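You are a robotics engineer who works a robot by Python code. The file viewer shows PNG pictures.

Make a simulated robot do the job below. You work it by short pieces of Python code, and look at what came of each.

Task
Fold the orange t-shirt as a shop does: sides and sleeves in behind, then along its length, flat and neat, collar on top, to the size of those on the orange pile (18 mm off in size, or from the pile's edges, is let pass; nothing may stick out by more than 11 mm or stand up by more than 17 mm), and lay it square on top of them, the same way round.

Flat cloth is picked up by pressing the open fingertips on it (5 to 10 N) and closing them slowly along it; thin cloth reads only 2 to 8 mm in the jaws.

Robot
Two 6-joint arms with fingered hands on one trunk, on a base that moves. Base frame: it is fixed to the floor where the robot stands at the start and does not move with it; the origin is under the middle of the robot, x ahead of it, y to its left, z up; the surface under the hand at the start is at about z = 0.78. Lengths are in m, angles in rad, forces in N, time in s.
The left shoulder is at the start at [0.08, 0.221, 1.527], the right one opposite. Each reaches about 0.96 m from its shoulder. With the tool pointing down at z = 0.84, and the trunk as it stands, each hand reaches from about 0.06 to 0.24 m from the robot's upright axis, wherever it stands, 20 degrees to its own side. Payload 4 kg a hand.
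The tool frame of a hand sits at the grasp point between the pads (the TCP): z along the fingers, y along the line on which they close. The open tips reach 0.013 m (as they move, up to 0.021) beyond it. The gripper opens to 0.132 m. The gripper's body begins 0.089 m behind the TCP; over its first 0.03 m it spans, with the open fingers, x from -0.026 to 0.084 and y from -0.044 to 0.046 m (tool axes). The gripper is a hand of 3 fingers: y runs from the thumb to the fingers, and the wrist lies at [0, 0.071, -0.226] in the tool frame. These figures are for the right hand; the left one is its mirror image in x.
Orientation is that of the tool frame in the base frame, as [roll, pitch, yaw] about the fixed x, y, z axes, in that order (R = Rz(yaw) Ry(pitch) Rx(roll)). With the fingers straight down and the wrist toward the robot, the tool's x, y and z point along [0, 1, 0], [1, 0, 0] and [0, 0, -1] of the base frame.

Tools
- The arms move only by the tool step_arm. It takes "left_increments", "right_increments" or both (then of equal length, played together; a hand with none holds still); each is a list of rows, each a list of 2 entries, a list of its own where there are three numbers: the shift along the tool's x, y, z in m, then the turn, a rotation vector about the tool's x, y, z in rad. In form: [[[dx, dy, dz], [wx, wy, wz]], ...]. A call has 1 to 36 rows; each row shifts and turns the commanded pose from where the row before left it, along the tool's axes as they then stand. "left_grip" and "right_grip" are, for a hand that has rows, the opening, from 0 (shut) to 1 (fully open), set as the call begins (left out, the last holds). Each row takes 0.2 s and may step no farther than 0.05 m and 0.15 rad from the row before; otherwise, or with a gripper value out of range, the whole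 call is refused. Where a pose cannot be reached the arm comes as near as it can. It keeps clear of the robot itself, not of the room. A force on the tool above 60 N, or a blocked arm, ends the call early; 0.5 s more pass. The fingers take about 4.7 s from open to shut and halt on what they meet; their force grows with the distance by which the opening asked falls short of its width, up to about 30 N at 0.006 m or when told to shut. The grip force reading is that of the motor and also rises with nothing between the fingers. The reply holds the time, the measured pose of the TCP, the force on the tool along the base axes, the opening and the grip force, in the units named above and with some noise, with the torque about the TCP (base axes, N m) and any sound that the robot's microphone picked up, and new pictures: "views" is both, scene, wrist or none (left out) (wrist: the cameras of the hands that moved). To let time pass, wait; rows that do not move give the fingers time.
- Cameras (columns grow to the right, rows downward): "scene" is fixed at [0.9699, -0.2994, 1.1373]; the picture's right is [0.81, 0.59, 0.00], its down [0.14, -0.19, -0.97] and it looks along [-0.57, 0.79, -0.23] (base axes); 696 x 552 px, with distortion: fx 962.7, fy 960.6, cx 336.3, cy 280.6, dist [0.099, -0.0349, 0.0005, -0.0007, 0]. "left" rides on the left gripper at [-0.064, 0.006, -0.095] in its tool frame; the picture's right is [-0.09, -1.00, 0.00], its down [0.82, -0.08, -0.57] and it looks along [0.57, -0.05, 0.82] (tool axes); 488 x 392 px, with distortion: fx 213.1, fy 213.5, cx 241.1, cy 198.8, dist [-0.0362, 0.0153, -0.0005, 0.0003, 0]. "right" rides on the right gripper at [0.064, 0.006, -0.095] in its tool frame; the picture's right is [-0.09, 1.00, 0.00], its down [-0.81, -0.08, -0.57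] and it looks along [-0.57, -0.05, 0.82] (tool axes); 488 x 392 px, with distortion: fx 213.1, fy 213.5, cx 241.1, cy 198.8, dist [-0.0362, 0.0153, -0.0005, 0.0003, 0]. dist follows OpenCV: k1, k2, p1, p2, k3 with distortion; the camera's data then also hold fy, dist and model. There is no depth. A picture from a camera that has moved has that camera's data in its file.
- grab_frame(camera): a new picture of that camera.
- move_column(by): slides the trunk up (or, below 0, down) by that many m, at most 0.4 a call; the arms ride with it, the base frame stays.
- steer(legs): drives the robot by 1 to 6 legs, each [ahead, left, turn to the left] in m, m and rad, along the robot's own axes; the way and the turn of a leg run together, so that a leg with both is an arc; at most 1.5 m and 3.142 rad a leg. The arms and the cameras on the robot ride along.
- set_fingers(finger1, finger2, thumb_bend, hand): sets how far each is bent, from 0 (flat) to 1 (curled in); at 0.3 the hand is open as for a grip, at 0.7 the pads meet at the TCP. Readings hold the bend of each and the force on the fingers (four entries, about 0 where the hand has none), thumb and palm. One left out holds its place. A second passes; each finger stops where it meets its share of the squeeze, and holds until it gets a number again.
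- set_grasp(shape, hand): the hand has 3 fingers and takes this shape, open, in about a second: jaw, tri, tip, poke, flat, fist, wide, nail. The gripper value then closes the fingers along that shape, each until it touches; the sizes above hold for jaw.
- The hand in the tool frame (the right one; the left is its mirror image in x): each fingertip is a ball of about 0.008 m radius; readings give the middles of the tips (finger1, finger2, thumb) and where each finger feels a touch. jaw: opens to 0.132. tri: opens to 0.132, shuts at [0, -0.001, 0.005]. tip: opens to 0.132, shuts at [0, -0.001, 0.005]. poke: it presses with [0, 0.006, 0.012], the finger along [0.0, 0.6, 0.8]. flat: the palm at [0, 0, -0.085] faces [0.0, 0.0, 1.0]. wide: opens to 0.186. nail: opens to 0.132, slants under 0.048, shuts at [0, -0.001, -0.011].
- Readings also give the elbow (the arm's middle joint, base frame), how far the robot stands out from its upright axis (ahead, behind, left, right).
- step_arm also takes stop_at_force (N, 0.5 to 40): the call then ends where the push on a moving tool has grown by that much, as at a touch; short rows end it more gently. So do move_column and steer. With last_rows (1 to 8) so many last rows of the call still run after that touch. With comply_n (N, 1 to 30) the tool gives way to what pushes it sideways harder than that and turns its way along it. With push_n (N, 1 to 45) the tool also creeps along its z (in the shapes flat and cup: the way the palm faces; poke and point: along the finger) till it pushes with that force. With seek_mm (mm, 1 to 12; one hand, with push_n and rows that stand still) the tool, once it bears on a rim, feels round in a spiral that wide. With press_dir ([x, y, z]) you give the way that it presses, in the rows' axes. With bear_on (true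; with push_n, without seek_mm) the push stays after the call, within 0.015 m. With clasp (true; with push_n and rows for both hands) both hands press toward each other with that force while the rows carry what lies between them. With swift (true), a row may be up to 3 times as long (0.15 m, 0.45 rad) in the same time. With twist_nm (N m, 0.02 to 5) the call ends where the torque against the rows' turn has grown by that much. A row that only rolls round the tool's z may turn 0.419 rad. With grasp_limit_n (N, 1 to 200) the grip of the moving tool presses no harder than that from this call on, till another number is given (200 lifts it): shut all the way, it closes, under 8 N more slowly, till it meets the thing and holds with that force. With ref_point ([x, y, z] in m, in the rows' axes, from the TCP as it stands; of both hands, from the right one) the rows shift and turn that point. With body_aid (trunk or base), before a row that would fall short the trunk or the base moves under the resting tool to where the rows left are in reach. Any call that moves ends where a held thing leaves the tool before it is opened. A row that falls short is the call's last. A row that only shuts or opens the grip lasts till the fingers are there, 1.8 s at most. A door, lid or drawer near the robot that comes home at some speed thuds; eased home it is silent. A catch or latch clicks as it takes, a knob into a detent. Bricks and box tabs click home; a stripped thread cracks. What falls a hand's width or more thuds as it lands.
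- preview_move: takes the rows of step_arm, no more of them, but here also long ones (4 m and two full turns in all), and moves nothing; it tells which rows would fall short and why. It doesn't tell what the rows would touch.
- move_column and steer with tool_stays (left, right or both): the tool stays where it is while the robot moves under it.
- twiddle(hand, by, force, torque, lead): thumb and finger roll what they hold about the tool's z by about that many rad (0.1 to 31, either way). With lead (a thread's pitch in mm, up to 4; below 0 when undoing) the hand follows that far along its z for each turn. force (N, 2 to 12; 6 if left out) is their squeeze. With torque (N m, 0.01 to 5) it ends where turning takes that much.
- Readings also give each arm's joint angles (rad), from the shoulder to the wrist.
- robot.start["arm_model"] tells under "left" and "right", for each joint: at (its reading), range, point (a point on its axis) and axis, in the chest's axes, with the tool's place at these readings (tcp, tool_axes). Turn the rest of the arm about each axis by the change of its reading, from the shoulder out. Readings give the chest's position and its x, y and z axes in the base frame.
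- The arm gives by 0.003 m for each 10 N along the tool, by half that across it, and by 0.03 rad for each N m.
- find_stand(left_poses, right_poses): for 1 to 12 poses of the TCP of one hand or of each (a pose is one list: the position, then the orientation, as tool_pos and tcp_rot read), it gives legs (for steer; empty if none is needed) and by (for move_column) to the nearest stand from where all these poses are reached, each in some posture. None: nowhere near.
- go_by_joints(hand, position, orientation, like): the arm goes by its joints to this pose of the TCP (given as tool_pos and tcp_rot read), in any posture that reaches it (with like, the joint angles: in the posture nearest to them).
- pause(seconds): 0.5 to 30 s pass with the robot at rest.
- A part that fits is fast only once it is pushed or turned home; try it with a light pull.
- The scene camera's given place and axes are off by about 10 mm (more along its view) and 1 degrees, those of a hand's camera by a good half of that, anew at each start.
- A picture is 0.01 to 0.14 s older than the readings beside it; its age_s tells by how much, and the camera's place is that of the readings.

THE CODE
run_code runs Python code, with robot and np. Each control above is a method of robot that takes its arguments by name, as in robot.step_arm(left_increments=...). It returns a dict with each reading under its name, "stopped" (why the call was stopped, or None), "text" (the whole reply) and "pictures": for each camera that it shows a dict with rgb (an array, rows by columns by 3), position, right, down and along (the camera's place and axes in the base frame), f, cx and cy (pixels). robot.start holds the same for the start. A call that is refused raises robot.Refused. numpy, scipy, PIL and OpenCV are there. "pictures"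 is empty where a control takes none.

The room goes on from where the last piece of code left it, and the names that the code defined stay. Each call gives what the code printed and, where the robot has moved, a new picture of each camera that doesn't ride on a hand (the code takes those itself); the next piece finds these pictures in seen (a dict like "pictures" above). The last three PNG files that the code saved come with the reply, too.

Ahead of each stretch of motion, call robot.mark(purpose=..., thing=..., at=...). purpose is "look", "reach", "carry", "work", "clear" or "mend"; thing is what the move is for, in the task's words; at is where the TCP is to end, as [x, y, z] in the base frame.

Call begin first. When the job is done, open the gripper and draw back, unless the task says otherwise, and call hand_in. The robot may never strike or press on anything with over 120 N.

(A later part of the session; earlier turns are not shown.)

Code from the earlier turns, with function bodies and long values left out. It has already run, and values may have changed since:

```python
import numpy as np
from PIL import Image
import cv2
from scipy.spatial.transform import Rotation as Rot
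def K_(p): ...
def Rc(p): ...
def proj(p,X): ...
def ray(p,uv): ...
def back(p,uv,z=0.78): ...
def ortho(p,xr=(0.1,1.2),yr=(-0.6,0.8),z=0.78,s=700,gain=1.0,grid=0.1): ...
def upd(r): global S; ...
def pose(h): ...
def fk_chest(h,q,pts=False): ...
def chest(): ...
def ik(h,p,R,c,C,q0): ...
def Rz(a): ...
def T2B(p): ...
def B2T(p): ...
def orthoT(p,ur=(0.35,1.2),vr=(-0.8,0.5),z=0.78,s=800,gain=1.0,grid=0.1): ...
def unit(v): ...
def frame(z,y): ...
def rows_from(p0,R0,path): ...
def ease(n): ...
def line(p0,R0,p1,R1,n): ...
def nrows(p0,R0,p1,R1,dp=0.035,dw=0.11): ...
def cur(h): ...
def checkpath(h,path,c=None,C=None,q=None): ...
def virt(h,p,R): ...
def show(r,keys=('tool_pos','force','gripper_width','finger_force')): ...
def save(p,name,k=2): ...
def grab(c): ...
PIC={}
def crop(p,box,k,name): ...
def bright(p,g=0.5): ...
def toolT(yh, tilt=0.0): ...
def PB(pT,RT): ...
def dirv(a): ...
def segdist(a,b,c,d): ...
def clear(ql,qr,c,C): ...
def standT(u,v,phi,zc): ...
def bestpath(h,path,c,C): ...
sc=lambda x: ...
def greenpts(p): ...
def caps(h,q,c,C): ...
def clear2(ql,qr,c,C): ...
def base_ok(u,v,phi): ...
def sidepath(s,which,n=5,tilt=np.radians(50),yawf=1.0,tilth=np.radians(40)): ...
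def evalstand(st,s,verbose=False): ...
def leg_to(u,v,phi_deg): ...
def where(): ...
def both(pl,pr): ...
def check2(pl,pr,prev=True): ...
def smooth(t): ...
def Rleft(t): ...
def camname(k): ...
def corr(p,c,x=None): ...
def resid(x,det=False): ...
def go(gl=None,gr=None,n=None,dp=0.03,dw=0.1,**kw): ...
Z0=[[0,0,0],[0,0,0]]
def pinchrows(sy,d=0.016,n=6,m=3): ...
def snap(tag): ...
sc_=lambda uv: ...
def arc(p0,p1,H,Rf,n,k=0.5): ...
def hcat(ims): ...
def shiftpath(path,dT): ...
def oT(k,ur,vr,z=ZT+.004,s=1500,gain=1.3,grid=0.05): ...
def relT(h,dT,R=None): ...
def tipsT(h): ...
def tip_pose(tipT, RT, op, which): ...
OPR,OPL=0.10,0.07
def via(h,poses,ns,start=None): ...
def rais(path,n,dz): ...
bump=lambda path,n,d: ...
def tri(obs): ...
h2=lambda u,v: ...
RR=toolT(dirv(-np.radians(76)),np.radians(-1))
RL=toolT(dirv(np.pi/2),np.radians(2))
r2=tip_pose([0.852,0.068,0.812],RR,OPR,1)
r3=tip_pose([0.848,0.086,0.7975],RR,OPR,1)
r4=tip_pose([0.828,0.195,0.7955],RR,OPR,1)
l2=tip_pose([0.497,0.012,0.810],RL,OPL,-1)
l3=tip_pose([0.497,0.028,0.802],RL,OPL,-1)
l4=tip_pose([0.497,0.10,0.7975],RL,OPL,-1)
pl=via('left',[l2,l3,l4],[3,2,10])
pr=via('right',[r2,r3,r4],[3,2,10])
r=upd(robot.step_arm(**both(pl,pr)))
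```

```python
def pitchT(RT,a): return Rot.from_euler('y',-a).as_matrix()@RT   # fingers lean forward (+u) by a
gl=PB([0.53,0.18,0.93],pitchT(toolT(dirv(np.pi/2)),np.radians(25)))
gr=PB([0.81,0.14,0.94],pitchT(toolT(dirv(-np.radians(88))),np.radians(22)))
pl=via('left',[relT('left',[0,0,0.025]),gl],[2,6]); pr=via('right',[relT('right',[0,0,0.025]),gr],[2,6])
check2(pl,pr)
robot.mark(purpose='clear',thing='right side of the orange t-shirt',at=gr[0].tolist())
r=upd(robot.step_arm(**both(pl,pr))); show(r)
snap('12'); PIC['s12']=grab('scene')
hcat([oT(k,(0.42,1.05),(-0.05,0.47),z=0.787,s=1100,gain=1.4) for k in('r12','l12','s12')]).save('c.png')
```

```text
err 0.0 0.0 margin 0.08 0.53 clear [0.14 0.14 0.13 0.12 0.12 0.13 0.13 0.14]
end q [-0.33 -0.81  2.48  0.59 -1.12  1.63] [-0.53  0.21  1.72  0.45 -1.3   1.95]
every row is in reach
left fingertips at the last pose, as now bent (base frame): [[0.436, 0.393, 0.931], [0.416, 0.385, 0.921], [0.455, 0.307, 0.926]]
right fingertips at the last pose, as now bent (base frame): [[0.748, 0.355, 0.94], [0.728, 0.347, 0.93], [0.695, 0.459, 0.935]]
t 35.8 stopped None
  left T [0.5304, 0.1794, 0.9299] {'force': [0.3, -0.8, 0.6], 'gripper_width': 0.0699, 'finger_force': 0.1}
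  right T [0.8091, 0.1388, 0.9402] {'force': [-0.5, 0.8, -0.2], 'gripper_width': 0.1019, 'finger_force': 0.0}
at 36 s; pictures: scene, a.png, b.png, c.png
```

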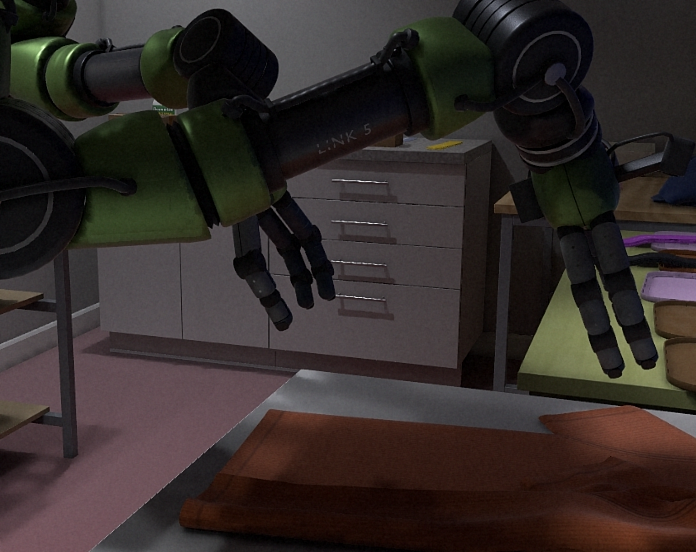

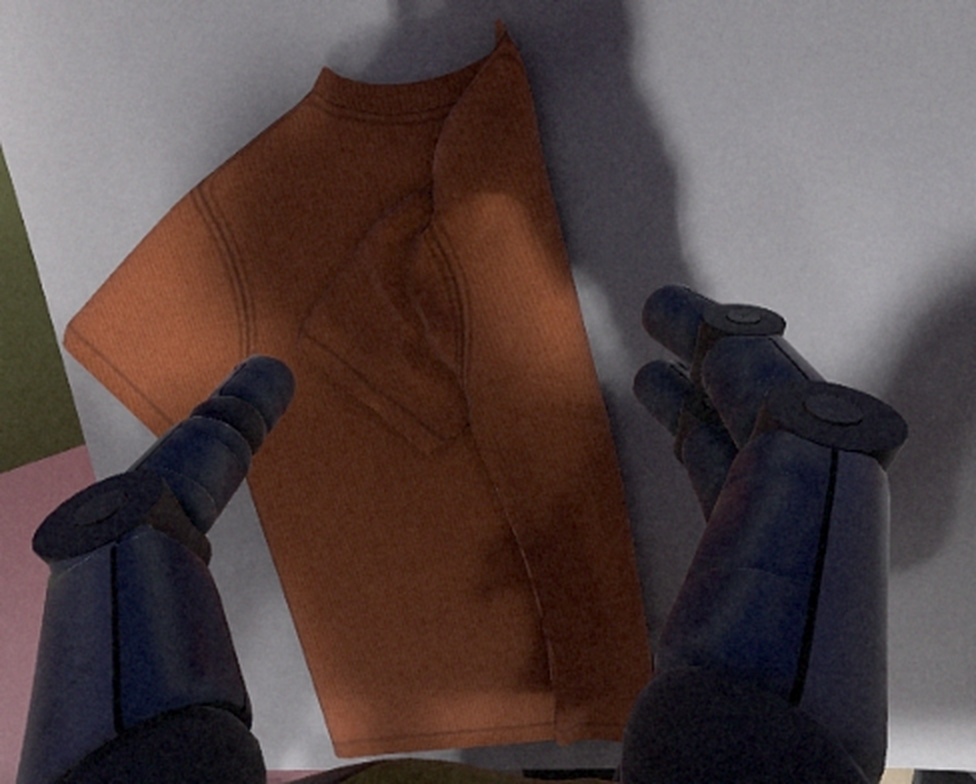

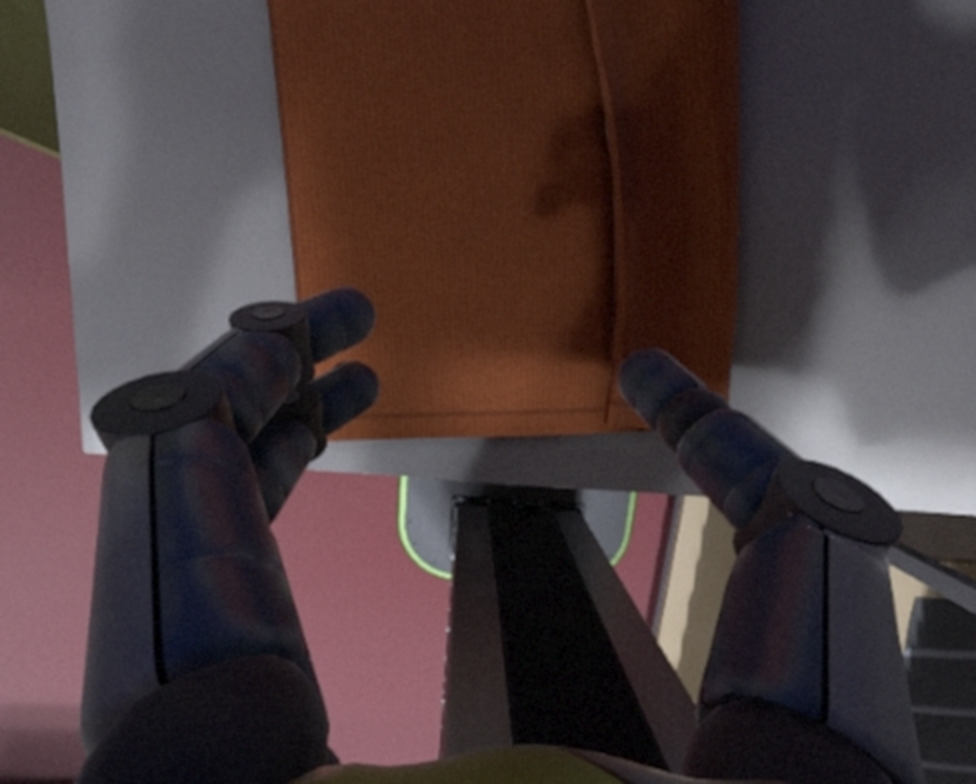

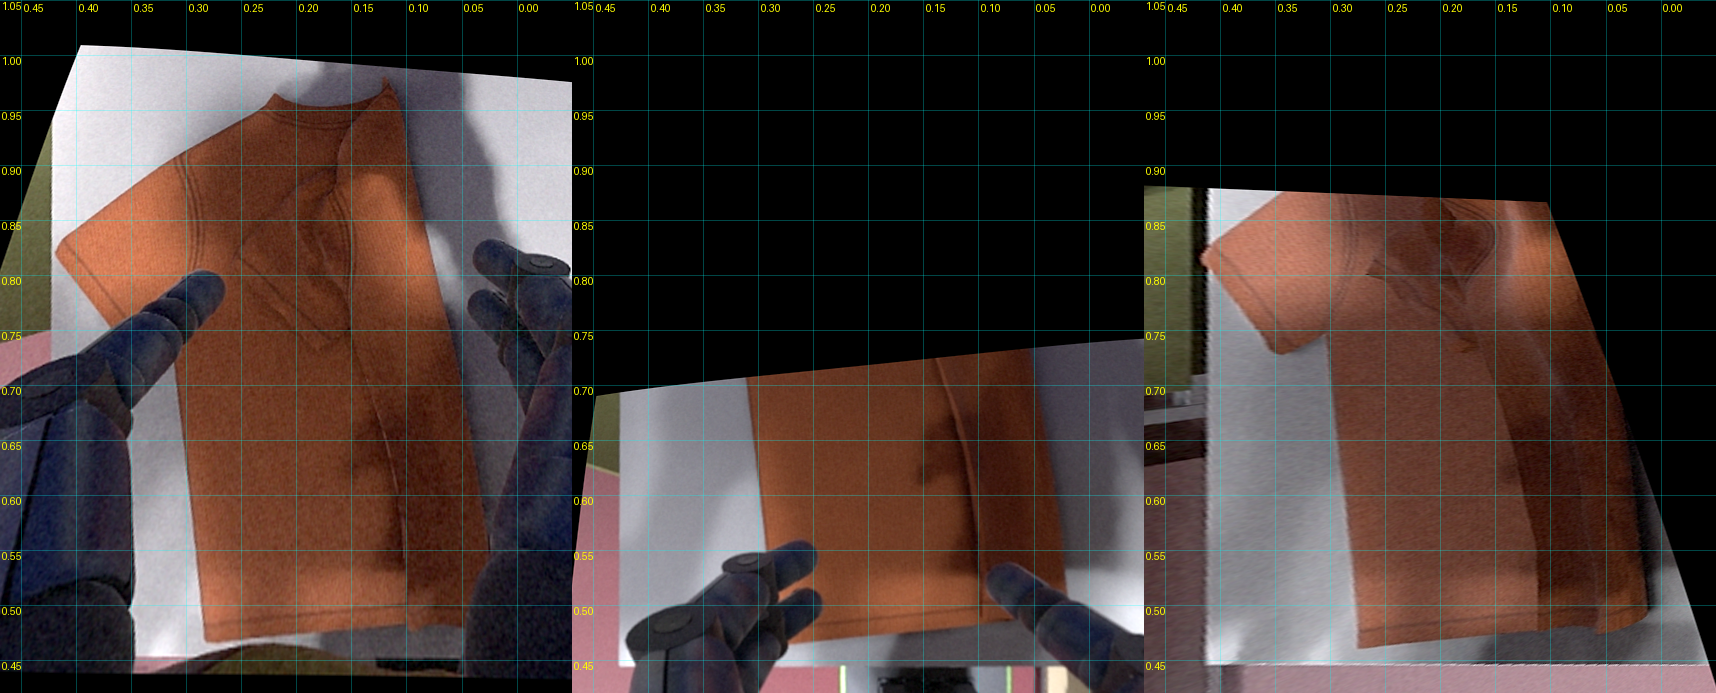

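```python
def avg(c,n=6):
    ps=[grab(c) for _ in range(n)]; p=dict(ps[-1]); p['rgb']=np.mean([q['rgb'].astype(float) for q in ps],0).round().astype(np.uint8); return p
def enh(im,lo=1,hi=99.5):
    a=np.asarray(im).astype(float); g=a[...,0]; l=np.log(g+4); b=cv2.GaussianBlur(l,(0,0),25)
    o=np.clip(128+(l-b)*260+(b-b.mean())*50,0,255).astype(np.uint8); return Image.fromarray(o).convert('RGB')
PIC['r12']=avg('right',8); PIC['s12']=avg('scene',8); PIC['l12']=avg('left',8)
im=oT('r12',(0.66,1.0),(0.03,0.33),z=0.792,s=2600,gain=1.9)
hcat([im,enh(im)]).save('a.png')
crop(bright(PIC['s12'],0.7),(440,390,696,552),5,'b.png')
im=Image.fromarray(PIC['r11']['rgb']).crop((200,20,488,300)).resize((288*4,280*4),Image.BICUBIC); enh(im).save('c.png')
```

```text
at 36 s; pictures: a.png, b.png, c.png
```

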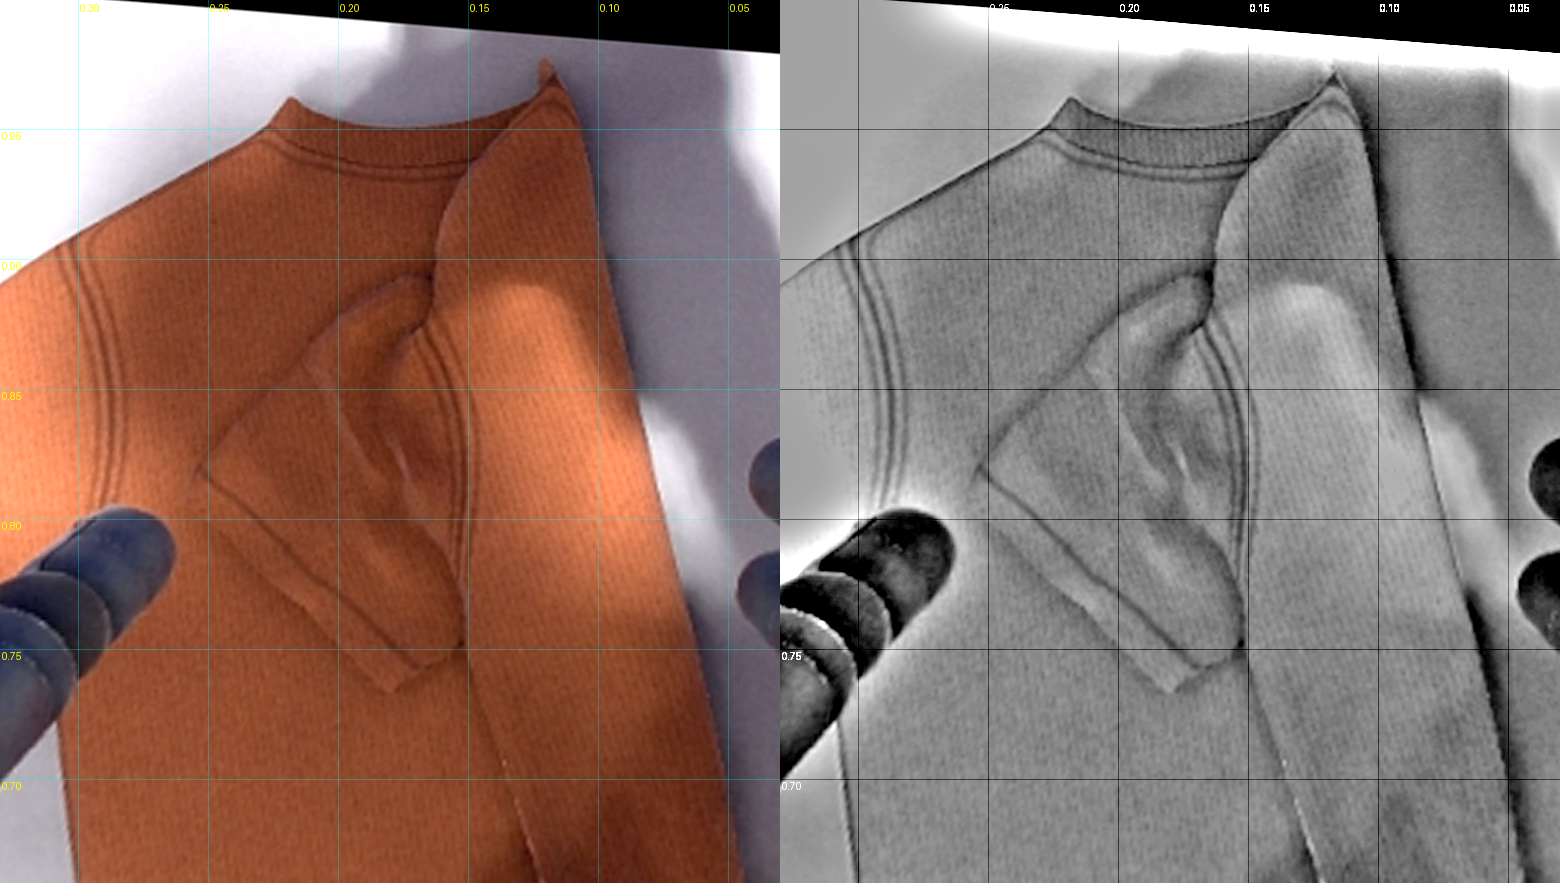

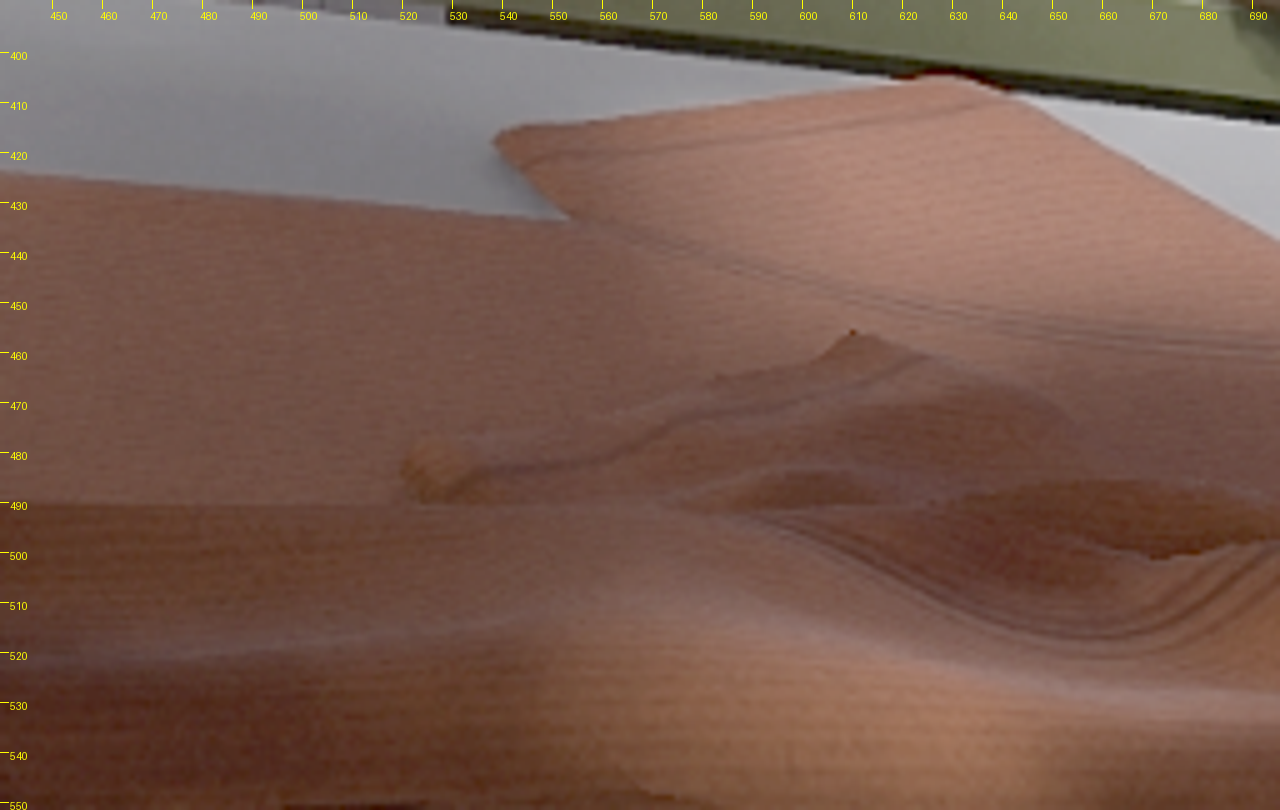

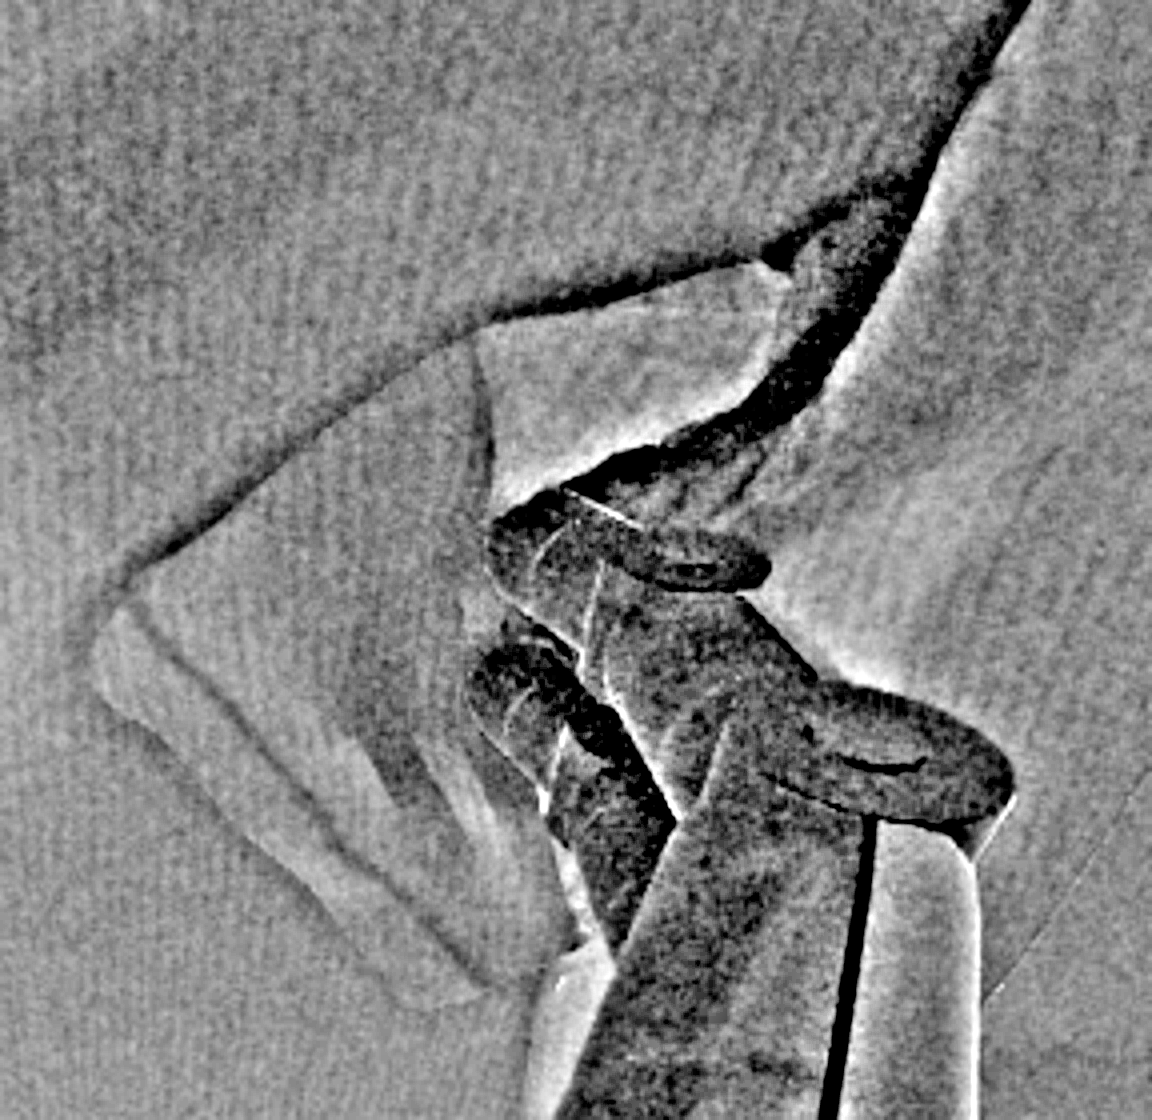

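```python
pp=lambda k,uvs,z: B2T(back(corr(PIC[k],camname(k)),np.array(uvs)/2-.25,z))[:,:2].round(4)
print('r12 tipL,pitL?,nkL,hemL',pp('r12',[(63,342),(324,67),(336,757),(246,478)],0.783))
print('s12 tipL,cufL,pitL,hemL',pp('s12',[(1258,811),(1078,834),(1108,868),(540,818)],0.783))
print('l12',pp('l12',[(269,0),(294,270),(330,441),(608,432)],0.783))
```

```text
r12 tipL,pitL?,nkL,hemL [[0.8211 0.4235]
 [0.9669 0.2213]
 [0.4612 0.286 ]
 [0.7181 0.3139]]
s12 tipL,cufL,pitL,hemL [[0.8139 0.4278]
 [0.727  0.3582]
 [0.746  0.3153]
 [0.4568 0.2851]]
l12 [[0.7093 0.3124]
 [0.5669 0.2966]
 [0.4626 0.2725]
 [0.4821 0.0938]]
at 36 s; pictures: none, as the robot has not moved
```

```python
OP=0.032; OPR=0.05
RLs=toolT(dirv(np.radians(88)))
gl=tip_pose([0.8165,0.4115,0.7945],RLs,OP,1); glh=(gl[0]+[0,0,0.05],gl[1])
RRd=toolT(dirv(-np.radians(84)),np.radians(-14))
gr=tip_pose([0.828,0.161,0.812],RRd,OPR,1); grh=(gr[0]+[0,0,0.03],gr[1])
pl=line(*cur('left'),*glh,12)+via('left',[gl],[4],glh); pr=line(*cur('right'),*grh,12)+via('right',[gr],[4],grh)
check2(pl,pr)
robot.mark(purpose='mend',thing='over-folded right flap of the orange t-shirt',at=gr[0].tolist())
r=upd(robot.step_arm(**both(pl,pr),left_grip=OP/0.132,right_grip=OPR/0.132)); show(r)
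print(tipsT('left').round(4),tipsT('right').round(4))
def snap(tag,n=5,scene=True):
    PIC['r'+tag]=avg('right',n); PIC['l'+tag]=avg('left',n); save(PIC['r'+tag],'a.png'); save(PIC['l'+tag],'b.png')
    if scene: PIC['s'+tag]=avg('scene',n)
snap('13')
```

```text
err 0.0 0.0 margin 0.11 0.71 clear [0.14 0.13 0.11 0.1  0.09 0.09 0.1  0.1  0.11 0.12 0.13 0.13 0.13 0.13 0.14 0.14]
end q [ 0.35  0.37  1.13  0.65 -1.76  1.23] [-0.43  0.5   0.92  0.95 -1.22  1.65]
every row is in reach
left fingertips at the last pose, as now bent (base frame): [[0.636, 0.684, 0.795], [0.613, 0.677, 0.795], [0.651, 0.598, 0.795]]
right fingertips at the last pose, as now bent (base frame): [[0.747, 0.415, 0.806], [0.725, 0.405, 0.805], [0.686, 0.512, 0.835]]
t 40.3 stopped None
  left T [0.8161, 0.3873, 0.7992] {'force': [-0.1, -0.4, 0.6], 'gripper_width': 0.0321, 'finger_force': 0.1}
  right T [0.8255, 0.1931, 0.8242] {'force': [0.1, 0.4, 0.4], 'gripper_width': 0.0501, 'finger_force': 0.1}
[[0.829  0.4109 0.7931]
 [0.8053 0.4118 0.7941]
 [0.8147 0.3624 0.7957]] [[0.841  0.1641 0.811 ]
 [0.8162 0.1611 0.811 ]
 [0.8223 0.2267 0.8288]]
at 40 s; pictures: scene, a.png, b.png
```

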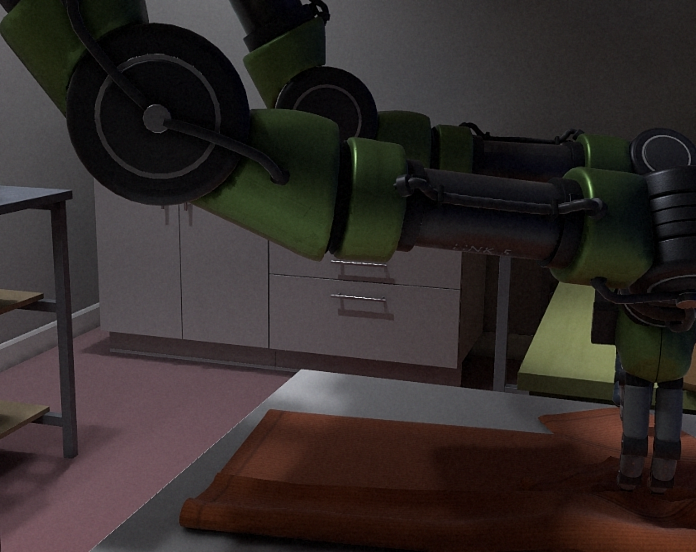

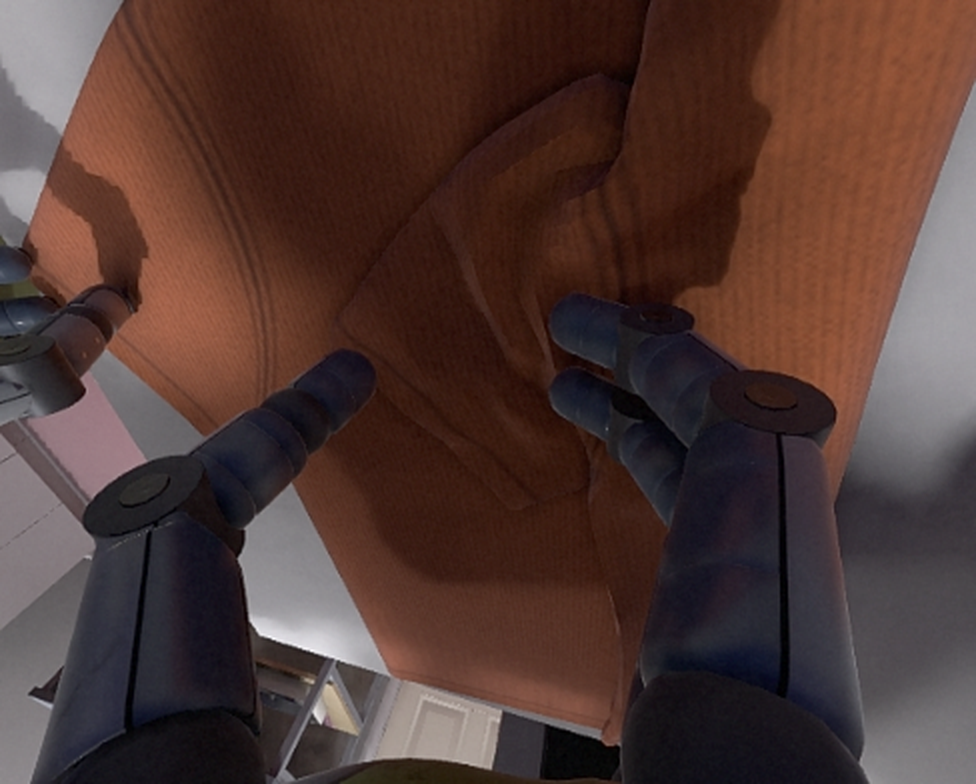

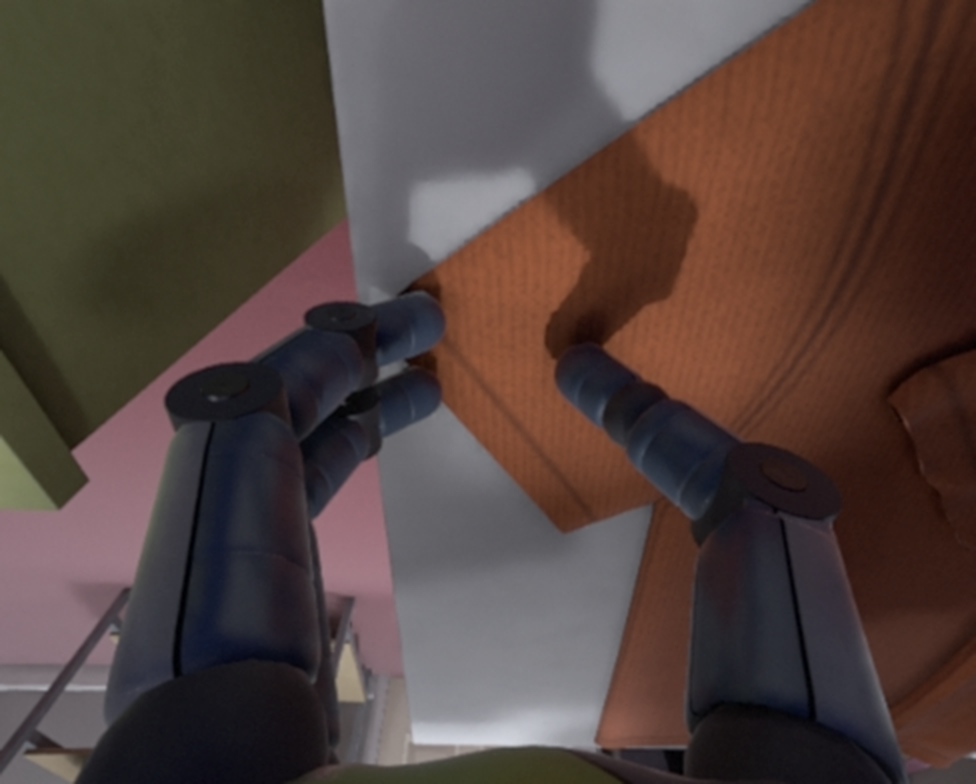

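```python
robot.mark(purpose='mend',thing='over-folded right flap of the orange t-shirt',at=tip_pose([0.842,0.088,0.7955],RRd,OPR,1)[0].tolist())
r=upd(robot.step_arm(left_increments=[Z0]*6,push_n=6,bear_on=True)); show(r)
g1=tip_pose([0.828,0.161,0.7962],RRd,OPR,1); g2=tip_pose([0.837,0.117,0.7962],RRd,OPR,1)
r=upd(robot.step_arm(**both(None,via('right',[g1,g2],[3,7])))); show(r)
print(tipsT('left').round(4),tipsT('right').round(4))
snap('14')
hcat([oT(k,(0.62,1.0),(-0.02,0.36),z=0.79,s=1800,gain=1.7) for k in('r13','r14')]).save('b.png')
```

```text
t 41.6 stopped None
  left T [0.8165, 0.3869, 0.7957] {'force': [-0.5, 0.4, 5.6], 'gripper_width': 0.032, 'finger_force': 0.1}
  right T [0.8252, 0.193, 0.8244] {'force': [0.2, 0.4, 0.5], 'gripper_width': 0.0501, 'finger_force': 0.0}
t 44.1 stopped None
  left T [0.8167, 0.3865, 0.7959] {'force': [-0.6, -0.5, 5.7], 'gripper_width': 0.0313, 'finger_force': 0.0}
  right T [0.8338, 0.1474, 0.8089] {'force': [-0.5, 1.1, -0.6], 'gripper_width': 0.0499, 'finger_force': 0.1}
[[0.8296 0.4101 0.7898]
 [0.8059 0.4111 0.7908]
 [0.816  0.3631 0.7918]] [[0.8492 0.1183 0.7957]
 [0.8245 0.1154 0.7957]
 [0.8306 0.1809 0.8136]]
at 44 s; pictures: scene, a.png, b.png
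```

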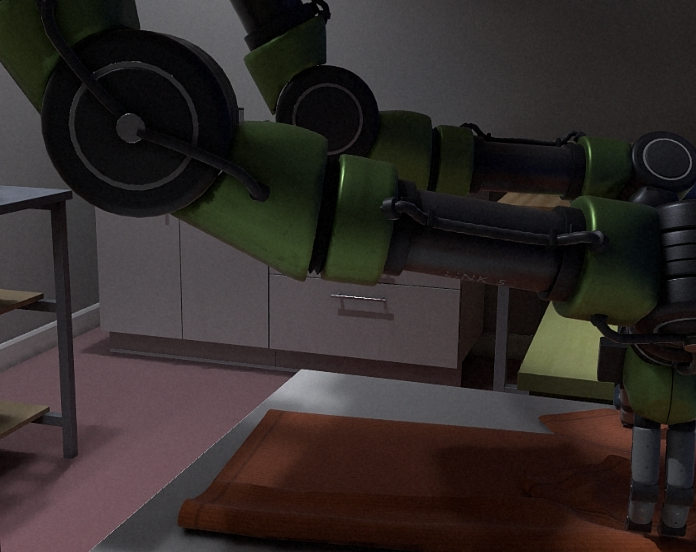

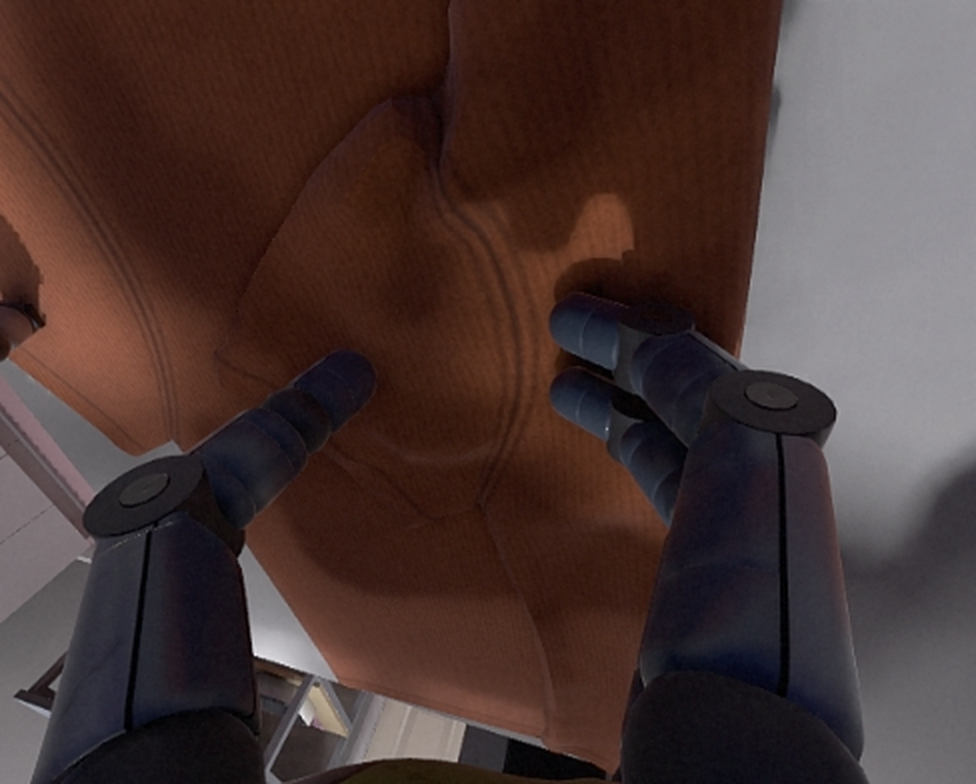

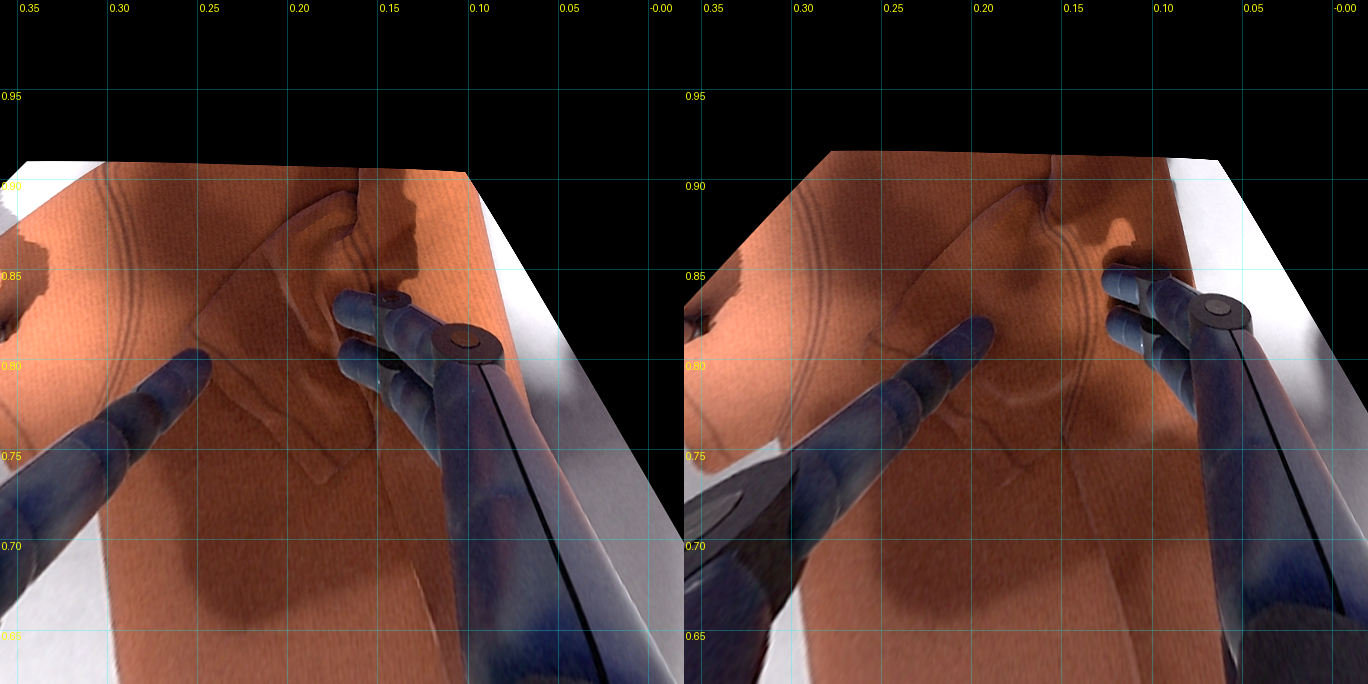

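```python
RRv=toolT(dirv(-np.radians(90)))
g=tip_pose([0.807,0.2485,0.7985],RRv,OP,-1); g0=(g[0]+[0,0,0.02],g[1])
robot.mark(purpose='mend',thing='right sleeve of the orange t-shirt',at=g[0].tolist())
pr=via('right',[relT('right',[0,0,0.018]),g0,g],[2,5,3])
check2(None,pr)
r=upd(robot.step_arm(**both(None,pr),right_grip=OP/0.132)); show(r)
print(tipsT('left').round(4),tipsT('right').round(4))
snap('15')
hcat([oT(k,(0.68,0.95),(0.05,0.32),z=0.788,s=2500,gain=1.9) for k in('r15','l15')]).save('c.png')
```

```text
err 0.0 0.0 margin 0.25 0.7 clear [0.18 0.18 0.16 0.14 0.12 0.1  0.07 0.07 0.07 0.07]
end q [ 0.35  0.37  1.12  0.65 -1.75  1.22] [-0.59  0.55  0.85  0.66 -1.07  1.94]
every row is in reach
right fingertips at the last pose, as now bent (base frame): [[0.706, 0.456, 0.797], [0.683, 0.448, 0.797], [0.672, 0.515, 0.798]]
t 47.1 stopped None
  left T [0.8166, 0.3872, 0.7959] {'force': [1.0, 0.4, 5.6], 'gripper_width': 0.0321, 'finger_force': 0.1}
  right T [0.8069, 0.2243, 0.8016] {'force': [0.5, 0.2, 0.4], 'gripper_width': 0.0316, 'finger_force': 0.0}
[[0.8295 0.4108 0.7898]
 [0.8058 0.4117 0.7908]
 [0.8152 0.3626 0.7914]] [[0.8192 0.2016 0.7965]
 [0.7951 0.2008 0.7966]
 [0.8066 0.2493 0.7977]]
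at 47 s; pictures: scene, a.png, b.png, c.png
```

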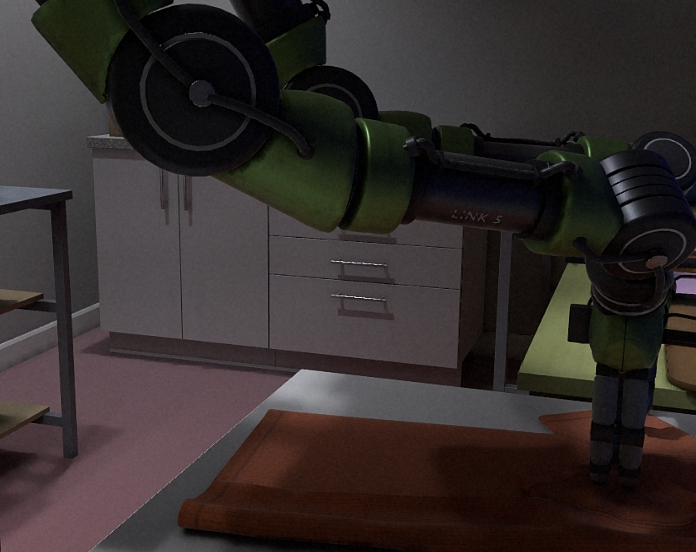

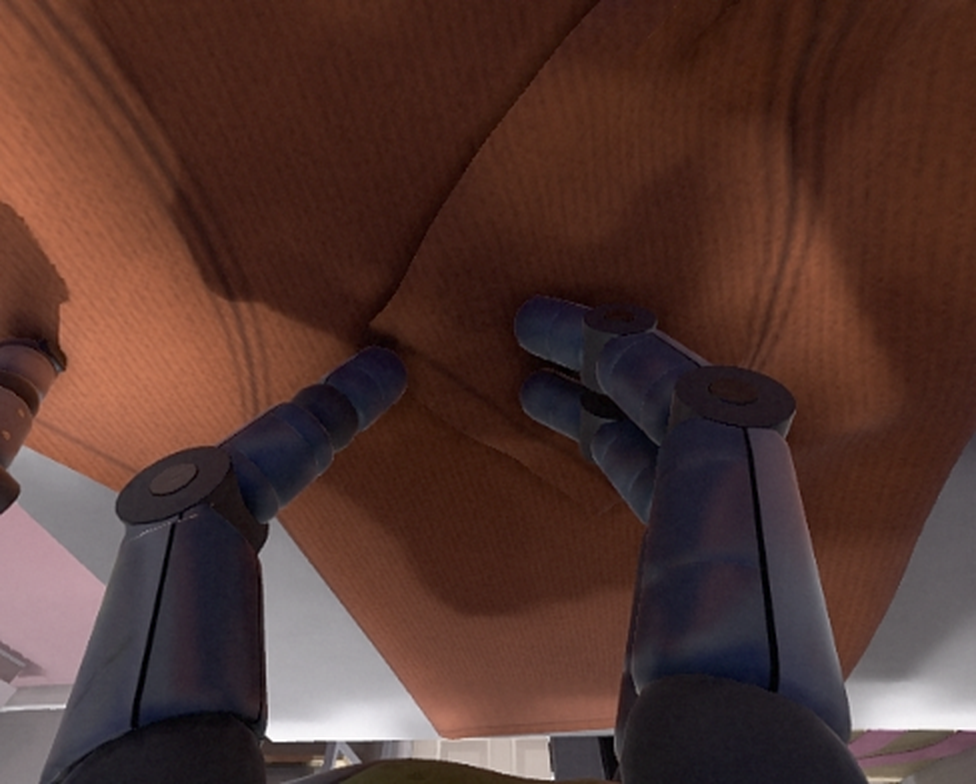

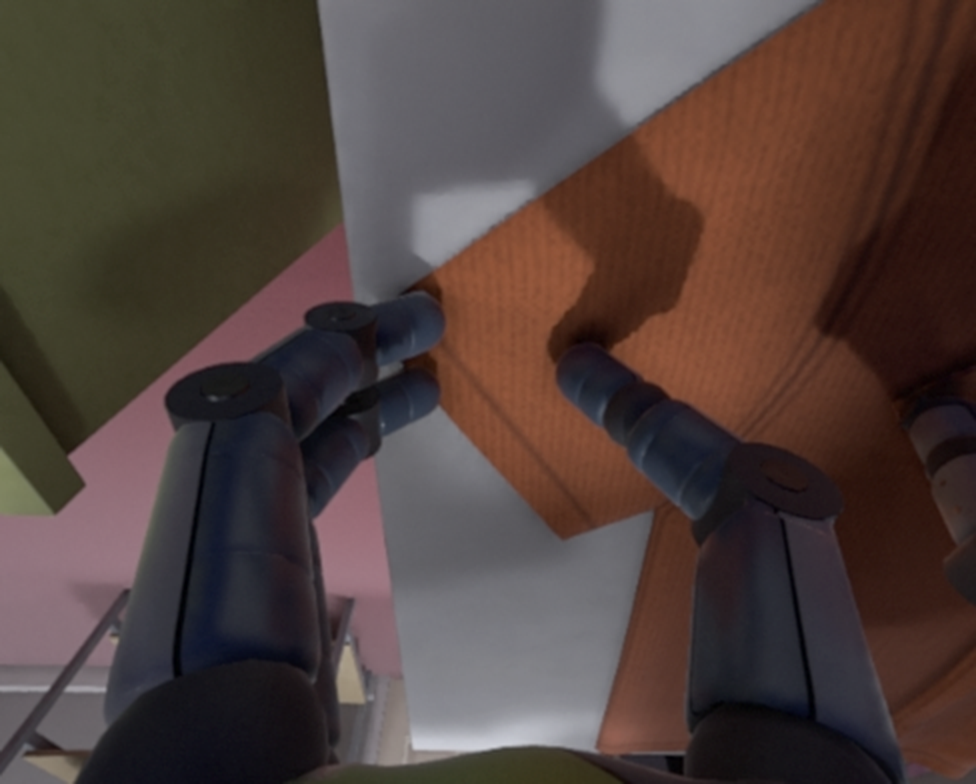

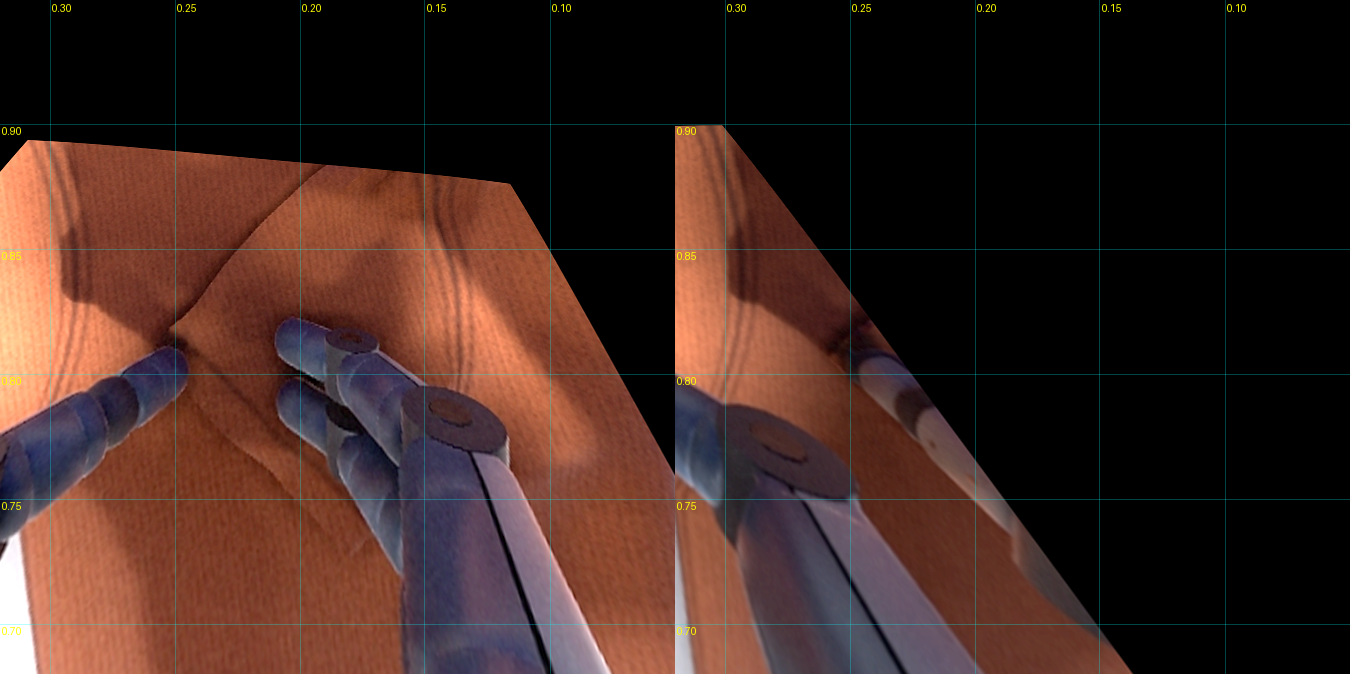

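```python
robot.mark(purpose='mend',thing='right sleeve of the orange t-shirt',at=T2B([0.807,0.205,0.797]).tolist())
r=upd(robot.step_arm(right_increments=[[[0,0,0.0022],[0,0,0]]]*2+[Z0]*3)); show(r); print(r.get('right_mean force'),tipsT('right').round(4))
def prow(sy,tot): 
    w=np.array([0.34,0.16,0.16,0.16,0.12,0.06]); return [[[0,sy*tot*x,0],[0,0,0]] for x in w]+[Z0]*3
r=upd(robot.step_arm(right_increments=prow(+1,0.020),right_grip=0)); show(r); print(tipsT('right').round(4))
snap('16')
crop(bright(PIC['s16'],0.7),(440,390,696,552),5,'c.png')
```

```text
t 48.2 stopped None
  left T [0.8165, 0.387, 0.796] {'force': [1.1, 0.7, 6.2], 'gripper_width': 0.0315, 'finger_force': 0.1}
  right T [0.8069, 0.2247, 0.7982] {'force': [0.4, -0.8, 2.2], 'gripper_width': 0.0319, 'finger_force': 0.1}
[0.34, -0.52, 2.03] [[0.819  0.201  0.7935]
 [0.7951 0.2011 0.7933]
 [0.8066 0.2497 0.7943]]
t 50.6 stopped None
  left T [0.8165, 0.3867, 0.7959] {'force': [0.4, 1.3, 5.7], 'gripper_width': 0.0316, 'finger_force': 0.1}
  right T [0.8071, 0.2043, 0.7982] {'force': [0.0, -0.3, 2.6], 'gripper_width': 0.0, 'finger_force': 29.8}
[[0.8194 0.1986 0.7921]
 [0.7953 0.2006 0.7924]
 [0.8071 0.2104 0.7937]]
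at 51 s; pictures: scene, a.png, b.png, c.png
```

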